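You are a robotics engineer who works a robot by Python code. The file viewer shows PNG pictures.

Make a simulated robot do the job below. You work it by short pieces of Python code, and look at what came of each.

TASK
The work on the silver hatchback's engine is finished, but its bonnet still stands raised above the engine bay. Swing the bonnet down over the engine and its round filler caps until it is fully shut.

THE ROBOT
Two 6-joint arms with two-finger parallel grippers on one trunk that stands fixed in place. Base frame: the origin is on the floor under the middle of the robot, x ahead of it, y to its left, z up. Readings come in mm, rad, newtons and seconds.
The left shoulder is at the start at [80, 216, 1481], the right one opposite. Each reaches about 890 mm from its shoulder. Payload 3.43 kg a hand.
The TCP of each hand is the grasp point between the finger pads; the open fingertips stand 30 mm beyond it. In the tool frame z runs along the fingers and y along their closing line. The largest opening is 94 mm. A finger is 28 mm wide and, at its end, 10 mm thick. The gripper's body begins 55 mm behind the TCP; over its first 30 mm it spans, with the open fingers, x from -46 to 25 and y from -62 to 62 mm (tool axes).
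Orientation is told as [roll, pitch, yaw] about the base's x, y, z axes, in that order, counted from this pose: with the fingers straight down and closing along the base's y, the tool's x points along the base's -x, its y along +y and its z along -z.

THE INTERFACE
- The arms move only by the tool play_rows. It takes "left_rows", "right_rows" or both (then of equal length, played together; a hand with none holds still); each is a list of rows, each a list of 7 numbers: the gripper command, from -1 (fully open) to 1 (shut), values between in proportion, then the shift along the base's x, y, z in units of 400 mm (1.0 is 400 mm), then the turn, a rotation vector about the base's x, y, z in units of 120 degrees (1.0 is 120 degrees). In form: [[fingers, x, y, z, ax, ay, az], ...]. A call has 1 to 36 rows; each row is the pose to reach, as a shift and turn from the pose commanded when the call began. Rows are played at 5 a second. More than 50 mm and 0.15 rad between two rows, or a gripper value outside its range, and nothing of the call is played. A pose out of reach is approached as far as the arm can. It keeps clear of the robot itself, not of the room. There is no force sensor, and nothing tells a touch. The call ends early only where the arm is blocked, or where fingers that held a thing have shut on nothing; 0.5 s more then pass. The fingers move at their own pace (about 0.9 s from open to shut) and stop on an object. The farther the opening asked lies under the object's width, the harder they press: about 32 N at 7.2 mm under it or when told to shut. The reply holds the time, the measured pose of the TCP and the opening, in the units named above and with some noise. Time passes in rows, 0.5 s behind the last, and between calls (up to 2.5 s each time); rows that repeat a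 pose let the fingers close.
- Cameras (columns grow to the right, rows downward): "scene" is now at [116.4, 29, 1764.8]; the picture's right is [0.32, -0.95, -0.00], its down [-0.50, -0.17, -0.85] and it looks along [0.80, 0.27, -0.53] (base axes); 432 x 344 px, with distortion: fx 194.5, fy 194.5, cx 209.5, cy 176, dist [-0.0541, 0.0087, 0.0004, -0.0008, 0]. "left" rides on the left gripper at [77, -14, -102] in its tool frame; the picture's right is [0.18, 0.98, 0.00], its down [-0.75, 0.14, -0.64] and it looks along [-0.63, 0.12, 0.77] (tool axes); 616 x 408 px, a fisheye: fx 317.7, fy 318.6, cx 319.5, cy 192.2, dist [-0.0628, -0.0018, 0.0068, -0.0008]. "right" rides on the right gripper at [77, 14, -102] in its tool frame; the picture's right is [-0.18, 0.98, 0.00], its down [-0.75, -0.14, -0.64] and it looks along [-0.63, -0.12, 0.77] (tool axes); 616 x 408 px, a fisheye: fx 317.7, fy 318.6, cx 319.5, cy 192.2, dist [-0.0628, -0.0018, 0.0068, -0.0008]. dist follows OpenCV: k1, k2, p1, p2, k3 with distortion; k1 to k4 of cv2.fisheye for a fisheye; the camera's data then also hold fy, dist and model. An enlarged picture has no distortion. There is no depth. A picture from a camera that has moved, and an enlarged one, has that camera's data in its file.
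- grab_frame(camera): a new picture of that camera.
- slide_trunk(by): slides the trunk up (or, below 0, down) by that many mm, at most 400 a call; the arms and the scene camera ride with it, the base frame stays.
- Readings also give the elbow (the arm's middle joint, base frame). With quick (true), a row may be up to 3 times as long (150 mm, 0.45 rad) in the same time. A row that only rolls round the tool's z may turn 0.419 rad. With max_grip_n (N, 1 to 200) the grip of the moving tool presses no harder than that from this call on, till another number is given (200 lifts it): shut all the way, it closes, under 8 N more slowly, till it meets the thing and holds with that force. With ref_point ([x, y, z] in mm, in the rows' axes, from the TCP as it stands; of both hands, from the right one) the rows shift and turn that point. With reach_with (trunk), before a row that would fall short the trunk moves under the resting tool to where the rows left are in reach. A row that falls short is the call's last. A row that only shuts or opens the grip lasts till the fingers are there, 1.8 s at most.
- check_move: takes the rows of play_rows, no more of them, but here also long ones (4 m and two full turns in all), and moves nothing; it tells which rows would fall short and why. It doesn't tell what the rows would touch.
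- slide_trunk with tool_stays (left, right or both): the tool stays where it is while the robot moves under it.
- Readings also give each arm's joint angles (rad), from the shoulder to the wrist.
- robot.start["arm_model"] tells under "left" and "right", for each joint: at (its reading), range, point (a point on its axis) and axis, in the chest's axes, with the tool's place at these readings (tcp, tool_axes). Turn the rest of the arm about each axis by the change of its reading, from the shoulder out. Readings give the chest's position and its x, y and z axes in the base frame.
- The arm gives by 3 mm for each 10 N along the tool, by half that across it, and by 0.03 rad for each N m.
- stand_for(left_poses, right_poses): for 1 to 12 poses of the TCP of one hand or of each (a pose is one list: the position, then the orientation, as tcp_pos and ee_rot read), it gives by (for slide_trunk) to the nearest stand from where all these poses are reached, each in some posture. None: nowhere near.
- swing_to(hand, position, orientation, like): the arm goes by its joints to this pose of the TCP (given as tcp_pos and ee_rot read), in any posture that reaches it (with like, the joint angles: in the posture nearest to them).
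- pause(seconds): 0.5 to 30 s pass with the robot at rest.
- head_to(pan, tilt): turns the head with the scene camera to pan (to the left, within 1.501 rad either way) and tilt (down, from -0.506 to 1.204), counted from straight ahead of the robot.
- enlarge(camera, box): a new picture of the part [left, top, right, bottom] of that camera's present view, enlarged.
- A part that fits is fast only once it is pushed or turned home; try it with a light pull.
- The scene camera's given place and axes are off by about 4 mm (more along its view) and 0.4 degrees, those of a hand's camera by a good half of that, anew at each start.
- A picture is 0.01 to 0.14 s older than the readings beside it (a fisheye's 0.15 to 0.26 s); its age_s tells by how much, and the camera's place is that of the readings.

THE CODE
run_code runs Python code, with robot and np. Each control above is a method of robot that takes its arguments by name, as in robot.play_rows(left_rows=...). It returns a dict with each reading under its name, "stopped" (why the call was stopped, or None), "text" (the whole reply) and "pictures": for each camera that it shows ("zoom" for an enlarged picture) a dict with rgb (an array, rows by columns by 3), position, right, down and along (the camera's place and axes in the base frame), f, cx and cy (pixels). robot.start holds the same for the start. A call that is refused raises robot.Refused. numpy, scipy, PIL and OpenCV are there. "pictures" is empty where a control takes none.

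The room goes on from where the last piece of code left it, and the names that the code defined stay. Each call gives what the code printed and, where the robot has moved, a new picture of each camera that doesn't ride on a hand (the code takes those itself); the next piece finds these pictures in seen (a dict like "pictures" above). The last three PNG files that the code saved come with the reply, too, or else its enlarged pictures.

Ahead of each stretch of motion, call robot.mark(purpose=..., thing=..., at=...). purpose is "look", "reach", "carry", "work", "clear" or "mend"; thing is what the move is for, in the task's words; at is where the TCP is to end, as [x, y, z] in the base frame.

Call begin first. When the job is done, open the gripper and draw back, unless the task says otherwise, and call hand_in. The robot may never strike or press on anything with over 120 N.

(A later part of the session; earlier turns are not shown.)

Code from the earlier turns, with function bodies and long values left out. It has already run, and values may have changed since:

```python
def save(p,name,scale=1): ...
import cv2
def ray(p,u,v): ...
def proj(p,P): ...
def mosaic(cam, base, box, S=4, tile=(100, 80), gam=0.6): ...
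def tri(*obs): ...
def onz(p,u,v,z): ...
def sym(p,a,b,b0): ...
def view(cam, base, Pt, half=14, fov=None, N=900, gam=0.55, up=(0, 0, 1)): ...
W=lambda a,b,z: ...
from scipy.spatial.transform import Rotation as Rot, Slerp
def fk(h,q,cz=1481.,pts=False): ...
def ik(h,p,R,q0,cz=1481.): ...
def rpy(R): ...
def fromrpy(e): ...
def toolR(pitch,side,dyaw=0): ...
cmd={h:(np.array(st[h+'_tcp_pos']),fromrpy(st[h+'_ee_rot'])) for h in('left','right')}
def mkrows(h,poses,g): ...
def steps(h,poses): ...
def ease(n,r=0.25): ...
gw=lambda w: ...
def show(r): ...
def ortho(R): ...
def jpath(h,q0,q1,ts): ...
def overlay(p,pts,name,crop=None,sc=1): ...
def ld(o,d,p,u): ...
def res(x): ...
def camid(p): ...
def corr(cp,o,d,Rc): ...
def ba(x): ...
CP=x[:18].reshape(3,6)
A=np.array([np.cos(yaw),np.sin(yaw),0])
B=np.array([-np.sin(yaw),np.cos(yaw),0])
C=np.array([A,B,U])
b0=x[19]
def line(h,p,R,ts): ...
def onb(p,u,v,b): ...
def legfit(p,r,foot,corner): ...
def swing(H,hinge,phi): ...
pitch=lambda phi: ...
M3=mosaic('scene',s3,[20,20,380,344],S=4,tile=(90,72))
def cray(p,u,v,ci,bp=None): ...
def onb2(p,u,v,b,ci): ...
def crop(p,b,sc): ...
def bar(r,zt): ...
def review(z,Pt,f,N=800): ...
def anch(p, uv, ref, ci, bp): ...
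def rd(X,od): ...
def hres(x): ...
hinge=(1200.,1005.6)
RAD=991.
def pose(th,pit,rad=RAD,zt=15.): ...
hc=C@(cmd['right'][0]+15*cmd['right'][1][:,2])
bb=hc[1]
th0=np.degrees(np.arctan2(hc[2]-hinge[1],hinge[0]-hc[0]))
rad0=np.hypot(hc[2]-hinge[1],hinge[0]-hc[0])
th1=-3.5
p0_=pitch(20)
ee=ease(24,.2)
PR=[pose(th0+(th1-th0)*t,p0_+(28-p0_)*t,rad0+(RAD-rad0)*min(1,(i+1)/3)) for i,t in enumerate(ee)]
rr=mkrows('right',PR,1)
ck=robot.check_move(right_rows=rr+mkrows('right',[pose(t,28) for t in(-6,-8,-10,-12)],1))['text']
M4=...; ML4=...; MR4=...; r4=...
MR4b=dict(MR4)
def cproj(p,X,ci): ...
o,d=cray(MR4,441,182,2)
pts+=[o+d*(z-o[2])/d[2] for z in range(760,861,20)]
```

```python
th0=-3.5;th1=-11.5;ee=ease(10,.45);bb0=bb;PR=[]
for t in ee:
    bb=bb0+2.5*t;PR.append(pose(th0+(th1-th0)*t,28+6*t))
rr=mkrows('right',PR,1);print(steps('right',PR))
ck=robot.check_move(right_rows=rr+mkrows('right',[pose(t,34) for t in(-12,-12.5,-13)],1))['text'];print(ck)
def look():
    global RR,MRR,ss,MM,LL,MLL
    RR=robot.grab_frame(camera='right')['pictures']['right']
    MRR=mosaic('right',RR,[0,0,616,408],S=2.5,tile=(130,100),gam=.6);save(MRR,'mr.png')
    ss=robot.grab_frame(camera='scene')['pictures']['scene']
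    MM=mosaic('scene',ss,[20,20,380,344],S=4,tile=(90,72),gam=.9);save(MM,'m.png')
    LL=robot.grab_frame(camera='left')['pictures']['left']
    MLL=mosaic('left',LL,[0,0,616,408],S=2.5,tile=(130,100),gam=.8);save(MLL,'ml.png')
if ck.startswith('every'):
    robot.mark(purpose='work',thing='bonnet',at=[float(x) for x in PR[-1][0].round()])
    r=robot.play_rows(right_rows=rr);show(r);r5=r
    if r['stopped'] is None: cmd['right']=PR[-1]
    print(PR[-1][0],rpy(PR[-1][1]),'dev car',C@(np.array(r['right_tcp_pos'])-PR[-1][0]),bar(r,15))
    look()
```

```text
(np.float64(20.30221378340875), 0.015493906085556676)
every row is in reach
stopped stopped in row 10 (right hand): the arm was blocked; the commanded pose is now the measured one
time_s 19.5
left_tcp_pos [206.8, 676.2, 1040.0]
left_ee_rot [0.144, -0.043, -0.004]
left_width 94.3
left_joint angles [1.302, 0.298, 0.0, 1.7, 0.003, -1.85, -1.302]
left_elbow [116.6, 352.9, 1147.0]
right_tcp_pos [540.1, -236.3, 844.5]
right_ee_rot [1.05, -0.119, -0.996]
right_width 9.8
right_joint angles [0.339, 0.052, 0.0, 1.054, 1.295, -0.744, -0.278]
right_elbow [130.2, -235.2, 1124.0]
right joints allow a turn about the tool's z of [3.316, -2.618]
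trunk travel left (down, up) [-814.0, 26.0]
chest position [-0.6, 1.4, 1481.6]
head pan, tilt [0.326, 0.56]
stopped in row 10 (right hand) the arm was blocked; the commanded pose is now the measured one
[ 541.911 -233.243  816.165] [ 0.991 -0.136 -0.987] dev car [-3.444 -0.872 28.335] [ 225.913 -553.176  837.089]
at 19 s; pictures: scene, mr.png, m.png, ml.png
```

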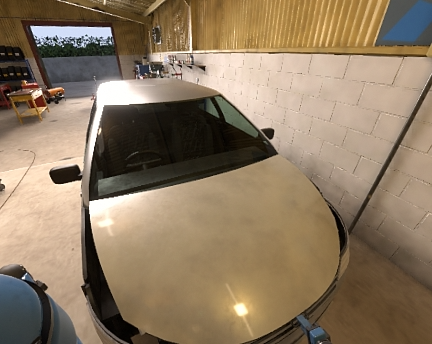

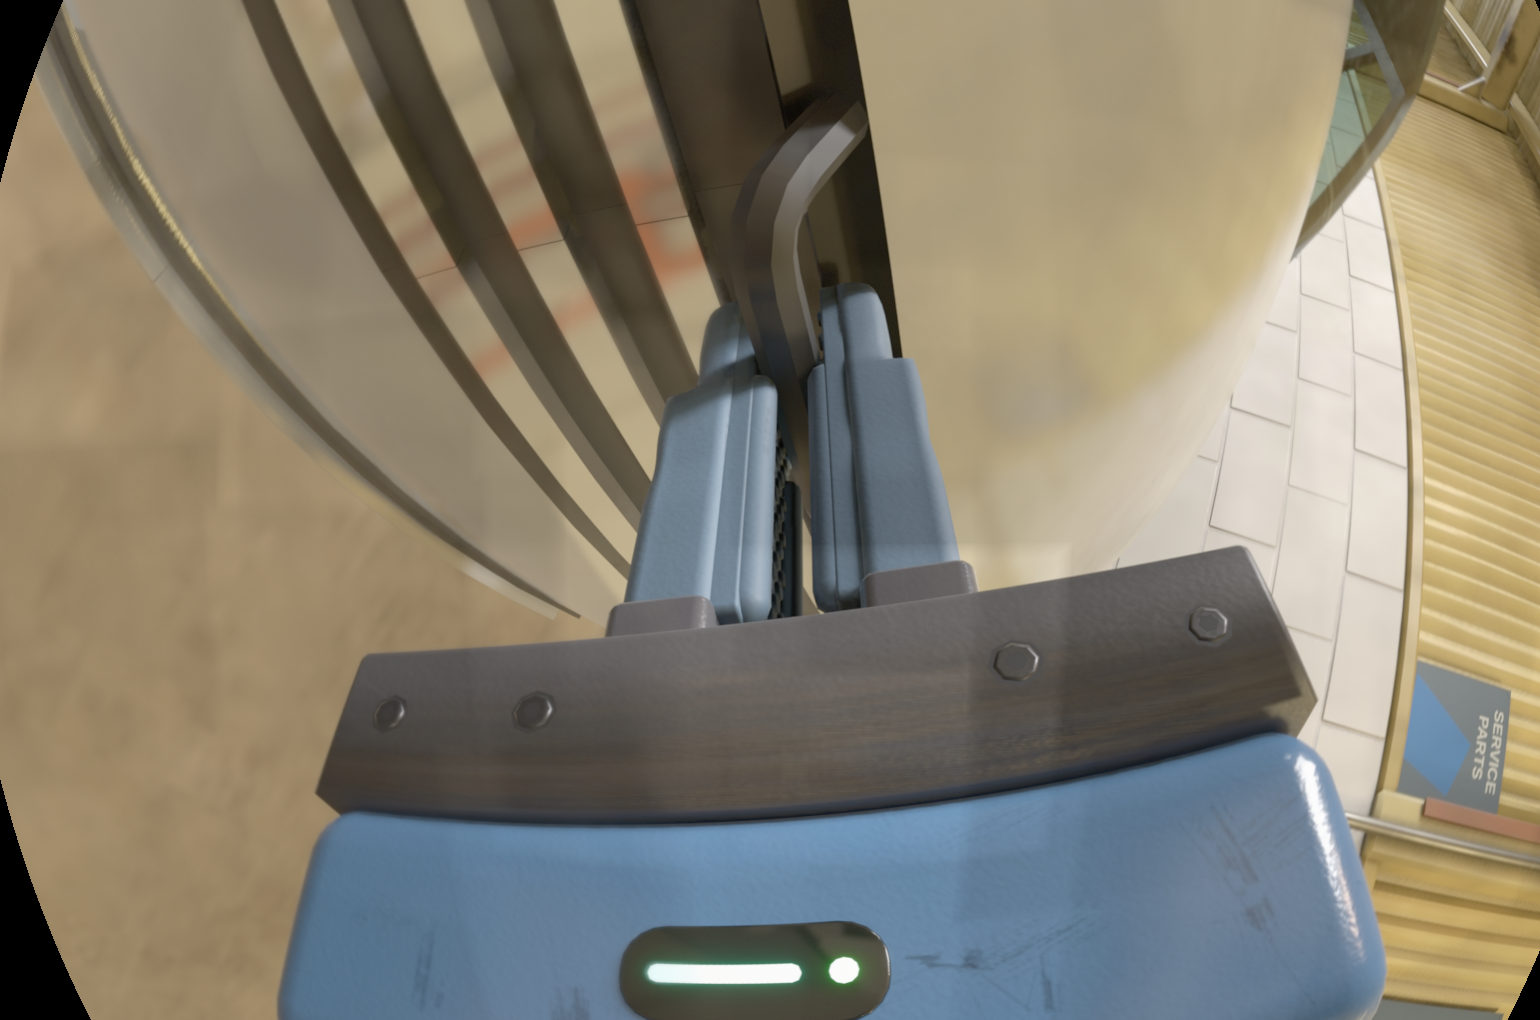

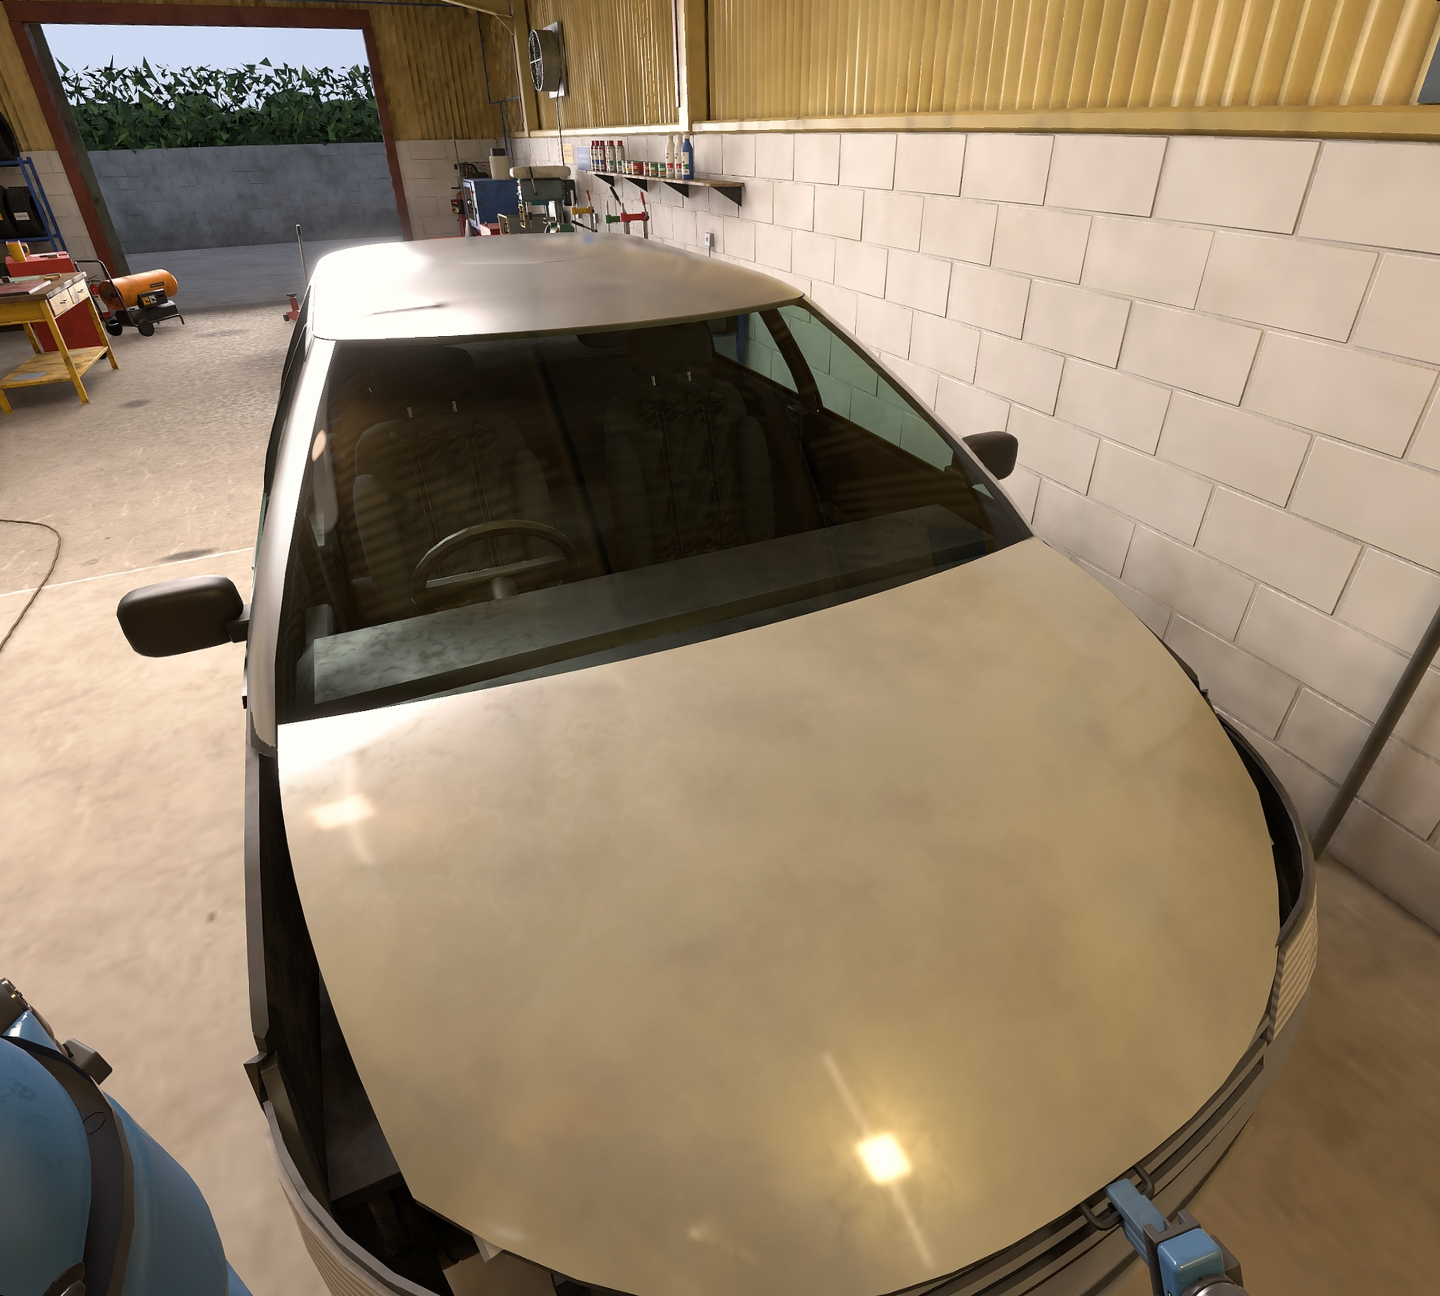

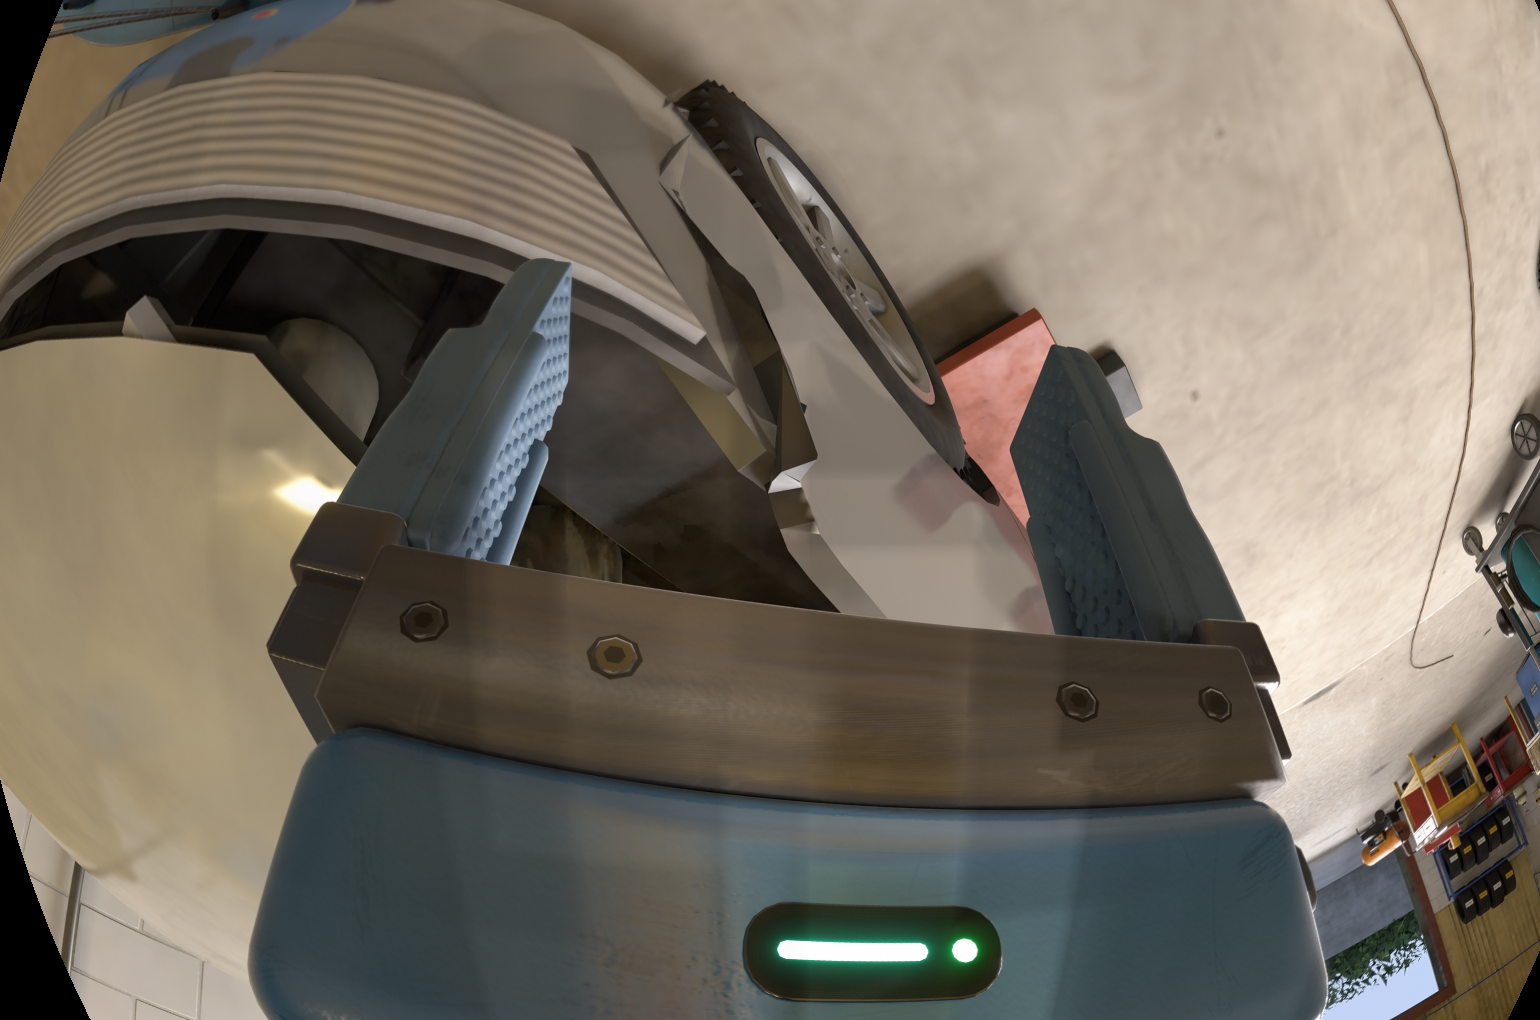

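```python
print(r5['text'])
cmd['right']=(np.array(r5['right_tcp_pos']),fromrpy(r5['right_ee_rot']))
VA=view('right',RR,W(243,-520,835),50,N=900,gam=.5);save(VA,'va.png')
VB=view('scene',ss,W(240,-550,835),22,N=900,gam=.6);save(VB,'vb.png')
VC=view('left',LL,W(545,100,855),30,N=900,gam=.5);save(VC,'vc.png')
```

```text
time_s: 19.5
left_tcp_pos: [206.8, 676.2, 1040.0]
left_ee_rot: [0.144, -0.043, -0.004]
left_width: 94.3
left_joint angles: [1.302, 0.298, 0.0, 1.7, 0.003, -1.85, -1.302]
left_elbow: [116.6, 352.9, 1147.0]
right_tcp_pos: [540.1, -236.3, 844.5]
right_ee_rot: [1.05, -0.119, -0.996]
right_width: 9.8
right_joint angles: [0.339, 0.052, 0.0, 1.054, 1.295, -0.744, -0.278]
right_elbow: [130.2, -235.2, 1124.0]
right joints allow a turn about the tool's z of: [3.316, -2.618]
trunk travel left (down, up): [-814.0, 26.0]
chest position: [-0.6, 1.4, 1481.6]
chest axes: [[1.0, 0.0, 0.0007], [0.0, 1.0, -0.0006], [-0.0007, 0.0006, 1.0]]
head pan, tilt: [0.326, 0.56]
stopped in row 10 (right hand): the arm was blocked; the commanded pose is now the measured one
at 19 s; pictures: va.png, vb.png, vc.png
```

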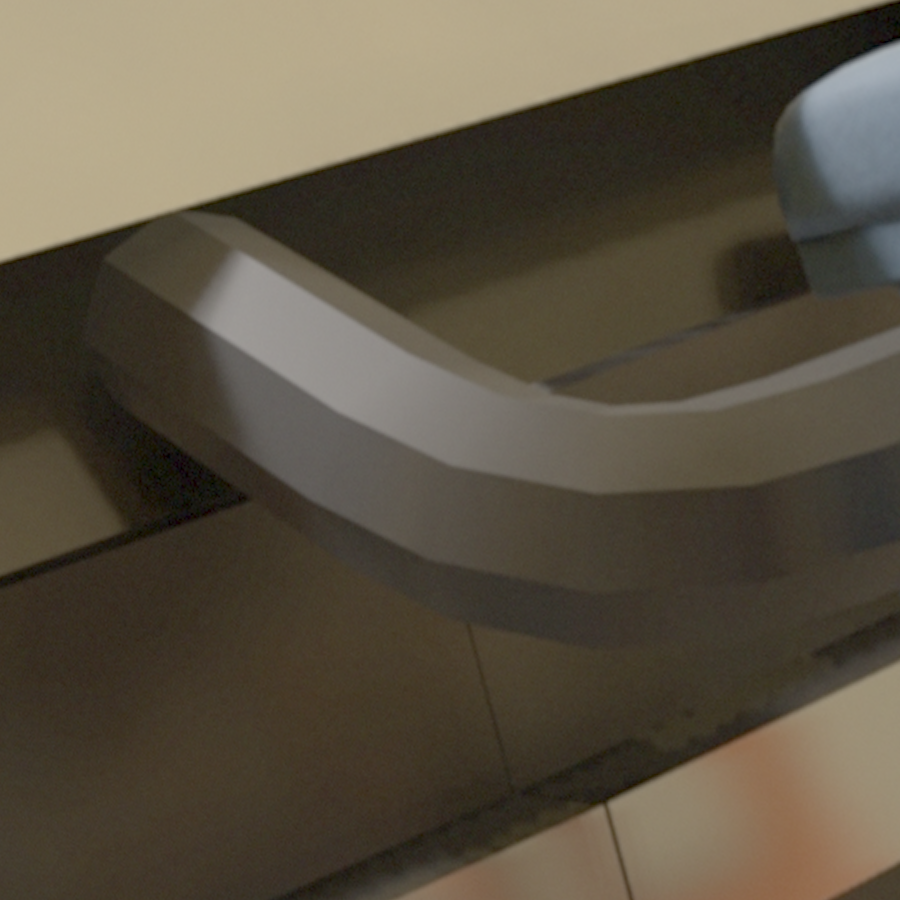

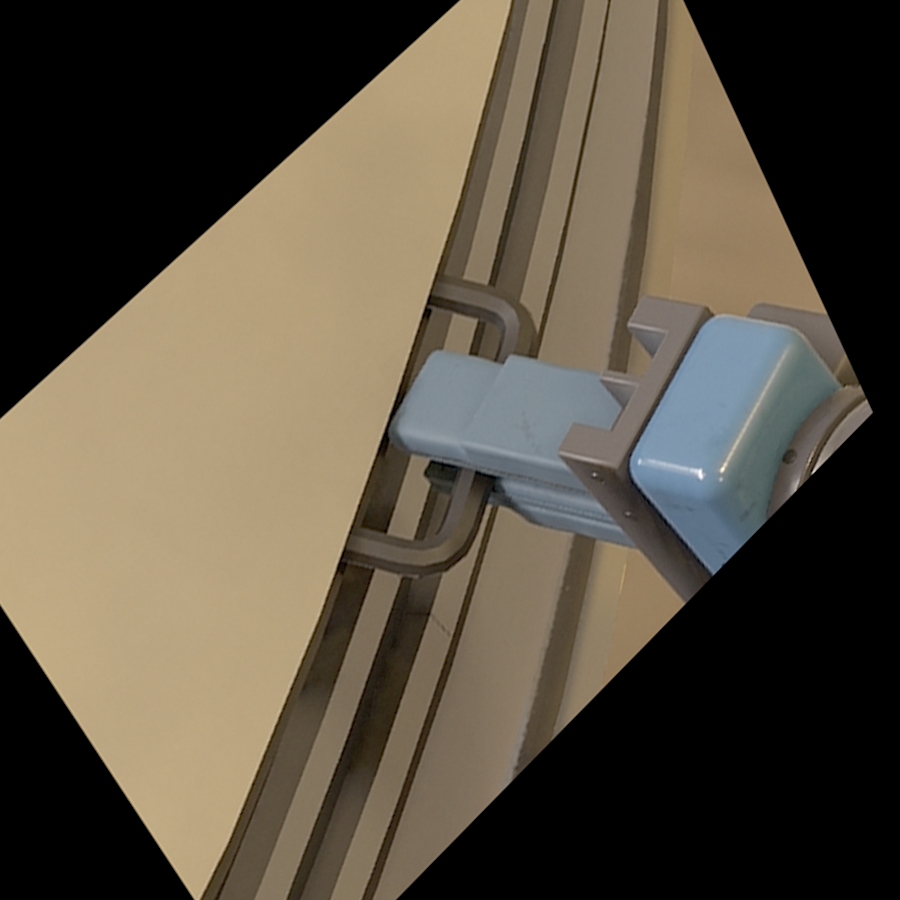

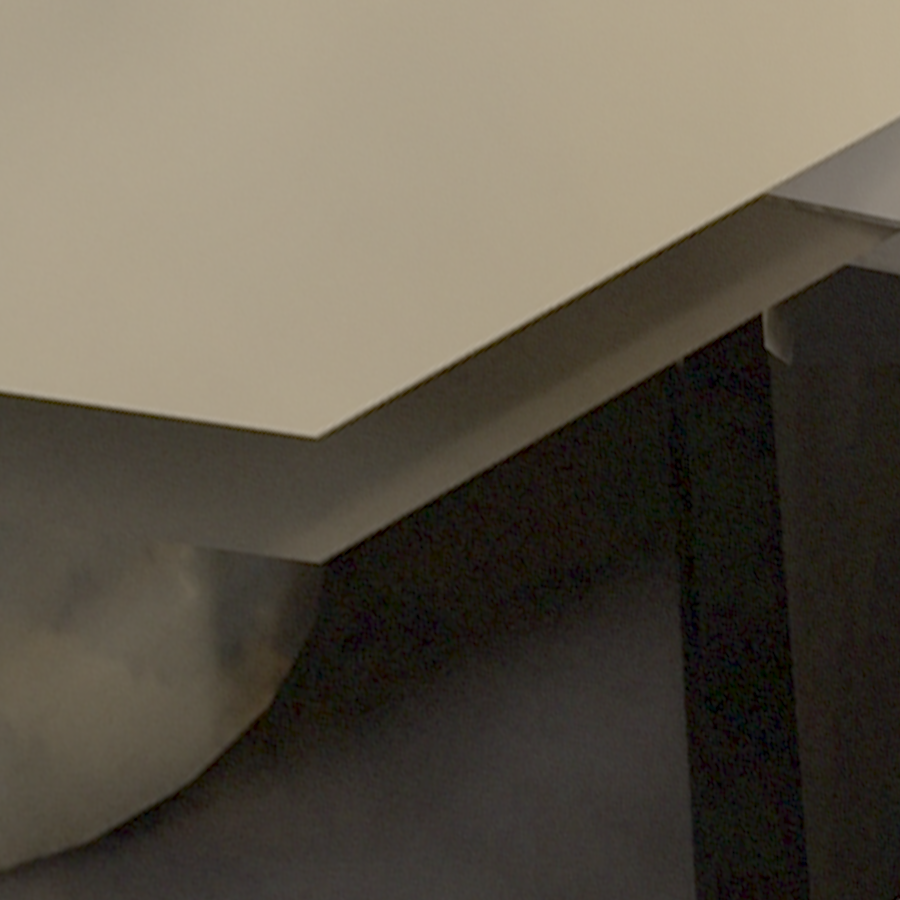

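```python
def elev(p,a,b,ci,bp):
    n_=np.cross(cray(p,*a,ci,bp)[1],cray(p,*b,ci,bp)[1]);d=C@np.cross(n_,B);d*=-np.sign(d[0]);return np.degrees(np.arctan2(d[2],-d[0]))
def edge(p,a,b,w=8):
    g=cv2.GaussianBlur(p['rgb'].mean(2).astype(np.float32),(0,0),1.5);a=np.array(a,float);b=np.array(b,float);t=(b-a)/np.linalg.norm(b-a);n_=np.array([-t[1],t[0]])
    S=np.linspace(0,1,40);O=np.arange(-w,w+.01,.25);Q=a+S[:,None,None]*(b-a)+O[None,:,None]*n_
    from scipy.ndimage import map_coordinates
    v=map_coordinates(g,[Q[...,1],Q[...,0]],order=3);o=O[np.abs(np.gradient(v,axis=1)).argmax(1)]
    k=np.polyfit(S,o,1);m=np.abs(np.polyval(k,S)-o)<1.5;k=np.polyfit(S[m],o[m],1);return a+k[1]*n_,b+k.sum()*n_
print('leg',elev(VA,(105,258),(338,412),2,RR),elev(VA,*edge(VA,(200,322),(330,408)),2,RR),elev(VA,*edge(VA,(245,253),(390,343)),2,RR))
print('corner edge',elev(VC,(317,437),(322,564),1,LL))
def onb3(p,uv,b,ci,bp):
    o,d=cray(p,*uv,ci,bp);return C@(o+d*(b-o@B)/(d@B))
def ona(p,uv,a,ci,bp):
    o,d=cray(p,*uv,ci,bp);return C@(o+d*(a-o@A)/(d@A))
ft=onb3(VA,(180,212),b0+40,2,RR);print('foot top',ft)
print('lip top',ona(VA,(450,128),ft[0],2,RR),'lip bottom',ona(VA,(600,368),ft[0],2,RR))
print('slat',onb3(VA,(605,803),b0,2,RR),onb3(VA,(512,793),b0,2,RR),onb3(VA,(470,625),b0,2,RR))
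print(onb3(VC,(317,437),101.8,1,LL),onb3(VC,(322,564),101.8,1,LL))
print(C@tri((VA,605,803),(MR4,441,182))[0])
```

```text
leg -0.33249980465256324 0.25656942559546725 -0.006229260692014436
corner edge -89.48724056287602
foot top [ 255.175 -514.609  844.964]
lip top [ 255.175 -530.086  845.162] lip bottom [ 255.175 -540.074  828.916]
slat [ 270.343 -554.609  785.309] [ 280.275 -554.609  780.403] [ 285.147 -554.609  791.878]
[554.054 101.8   857.743] [553.917 101.8   842.482]
[ 267.461 -552.784  785.87 ]
at 19 s; pictures: none, as the robot has not moved
```

```python
p,R=cmd['right'];pe=p-120*R[:,2]+np.array([0,0,15.])
ee=ease(7,.4);PR=[(p,R)]+line('right',pe,R,ee)
rr=mkrows('right',PR,[gw(34)]+list(gw(34)+(-1-gw(34))*np.minimum(1,ee)))
ck=robot.check_move(right_rows=rr)['text'];print(ck)
if ck.startswith('every'):
    robot.mark(purpose='clear',thing='bonnet handle',at=[float(x) for x in pe.round()])
    r=robot.play_rows(right_rows=rr);show(r);cmd['right']=PR[-1]
    look()
    VC2=view('left',LL,W(545,100,855),30,N=900,gam=.5);save(VC2,'vc2.png');save(MRR,'mr.png');save(MM,'m.png')
```

```text
every row is in reach
stopped None
time_s 22.6
left_tcp_pos [207.2, 675.8, 1039.6]
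left_ee_rot [0.143, -0.042, -0.003]
left_width 94.3
left_joint angles [1.302, 0.298, 0.0, 1.698, 0.003, -1.848, -1.302]
left_elbow [119.4, 350.8, 1145.1]
right_tcp_pos [451.5, -285.9, 917.6]
right_ee_rot [1.048, -0.122, -0.997]
right_width 93.4
right_joint angles [0.627, -0.204, 0.0, 1.576, 1.087, -1.091, -0.101]
right_elbow [51.6, -193.4, 1120.9]
right joints allow a turn about the tool's z of [2.967, -2.793]
trunk travel left (down, up) [-814.0, 26.0]
chest position [-0.9, -0.6, 1480.9]
head pan, tilt [0.326, 0.56]
at 23 s; pictures: scene, vc2.png, mr.png, m.png
```

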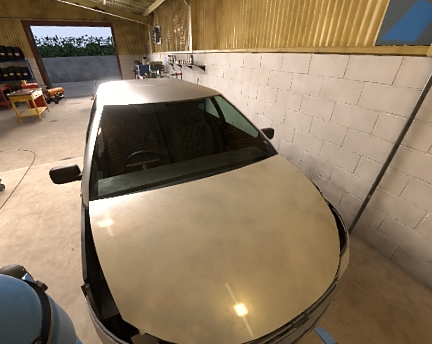

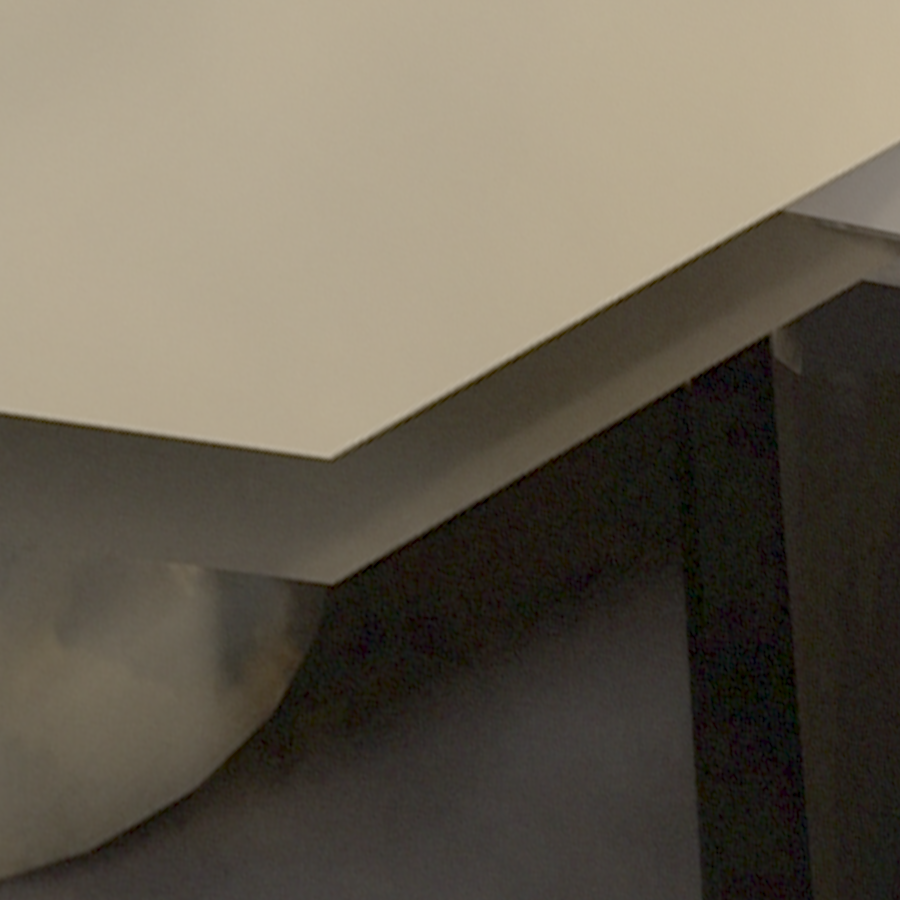

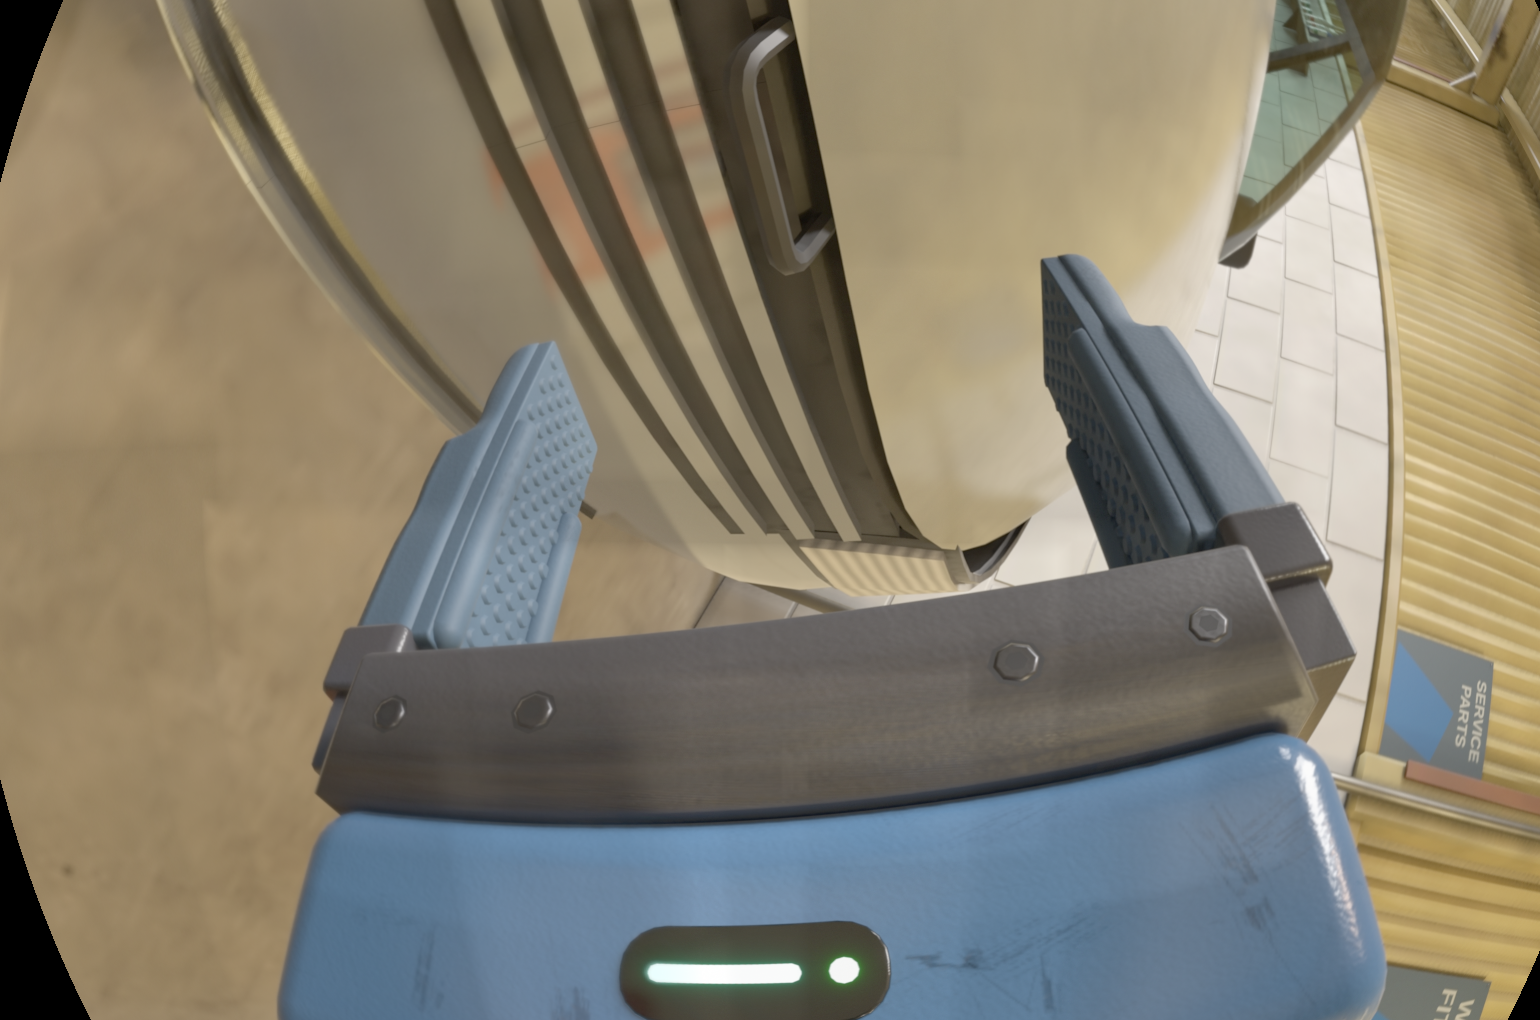

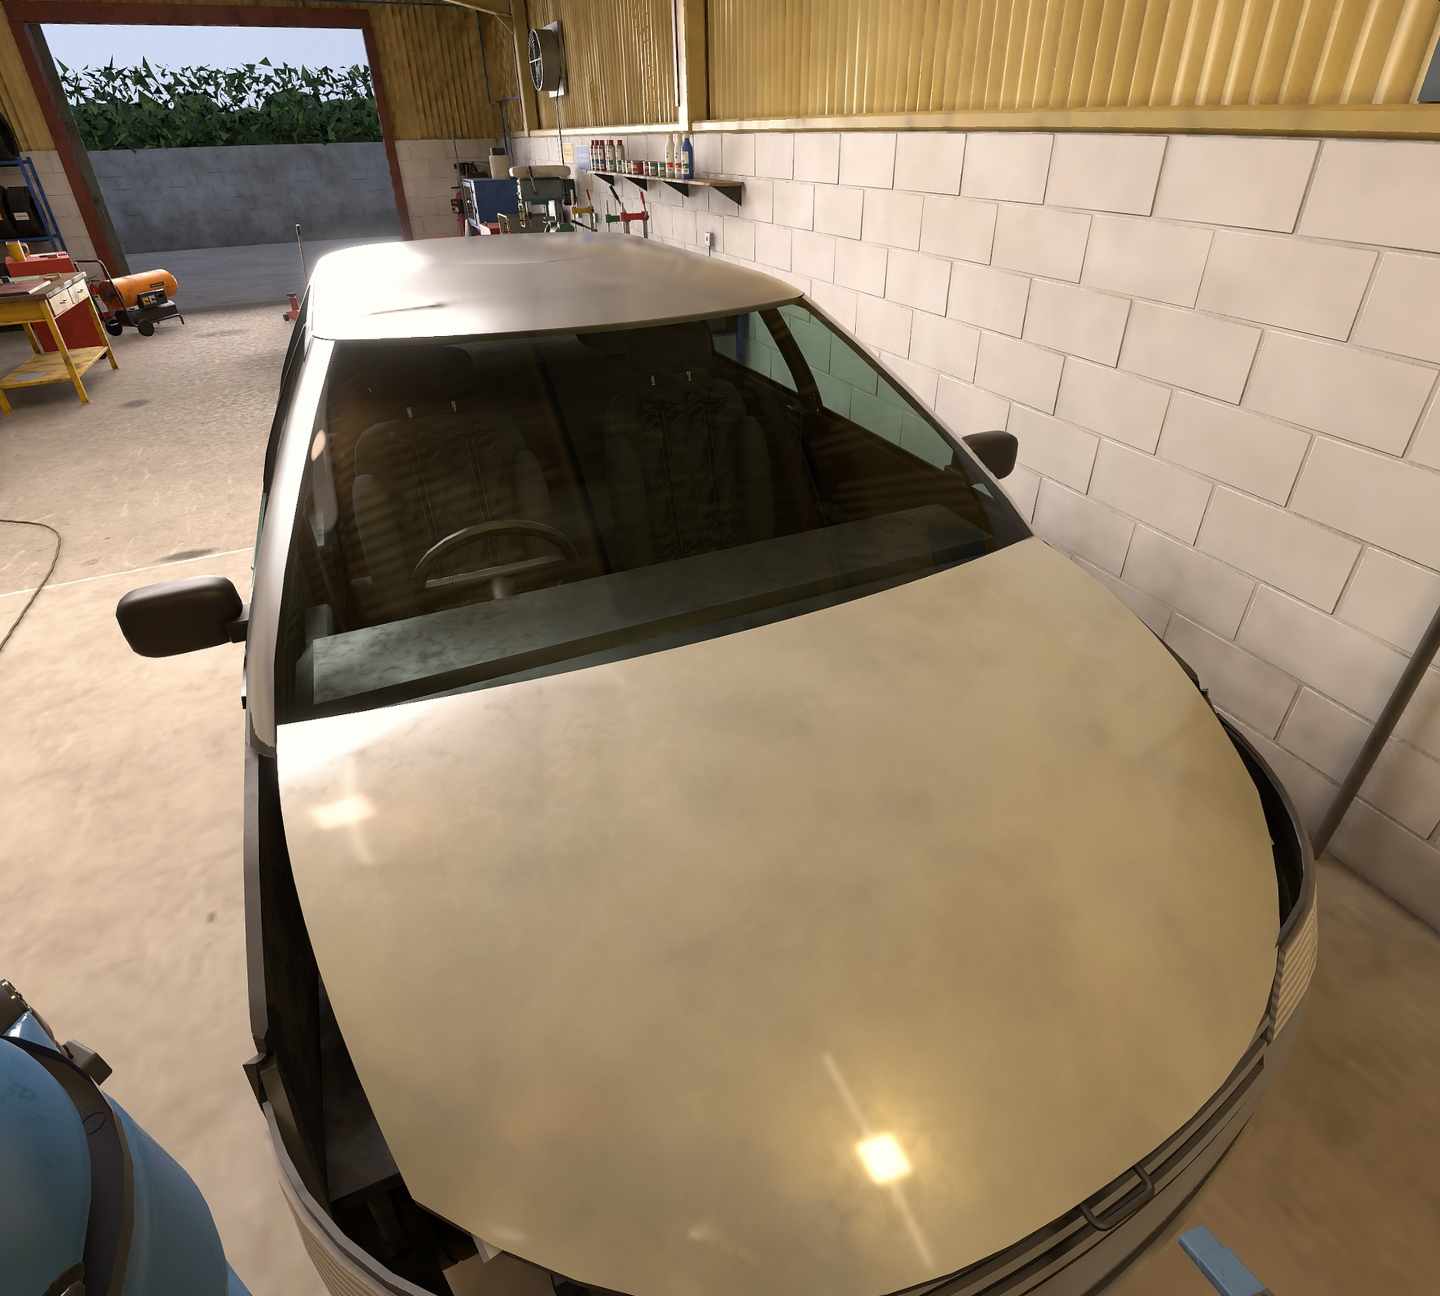

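Request:
hand_in()

```text
Handed in.
```

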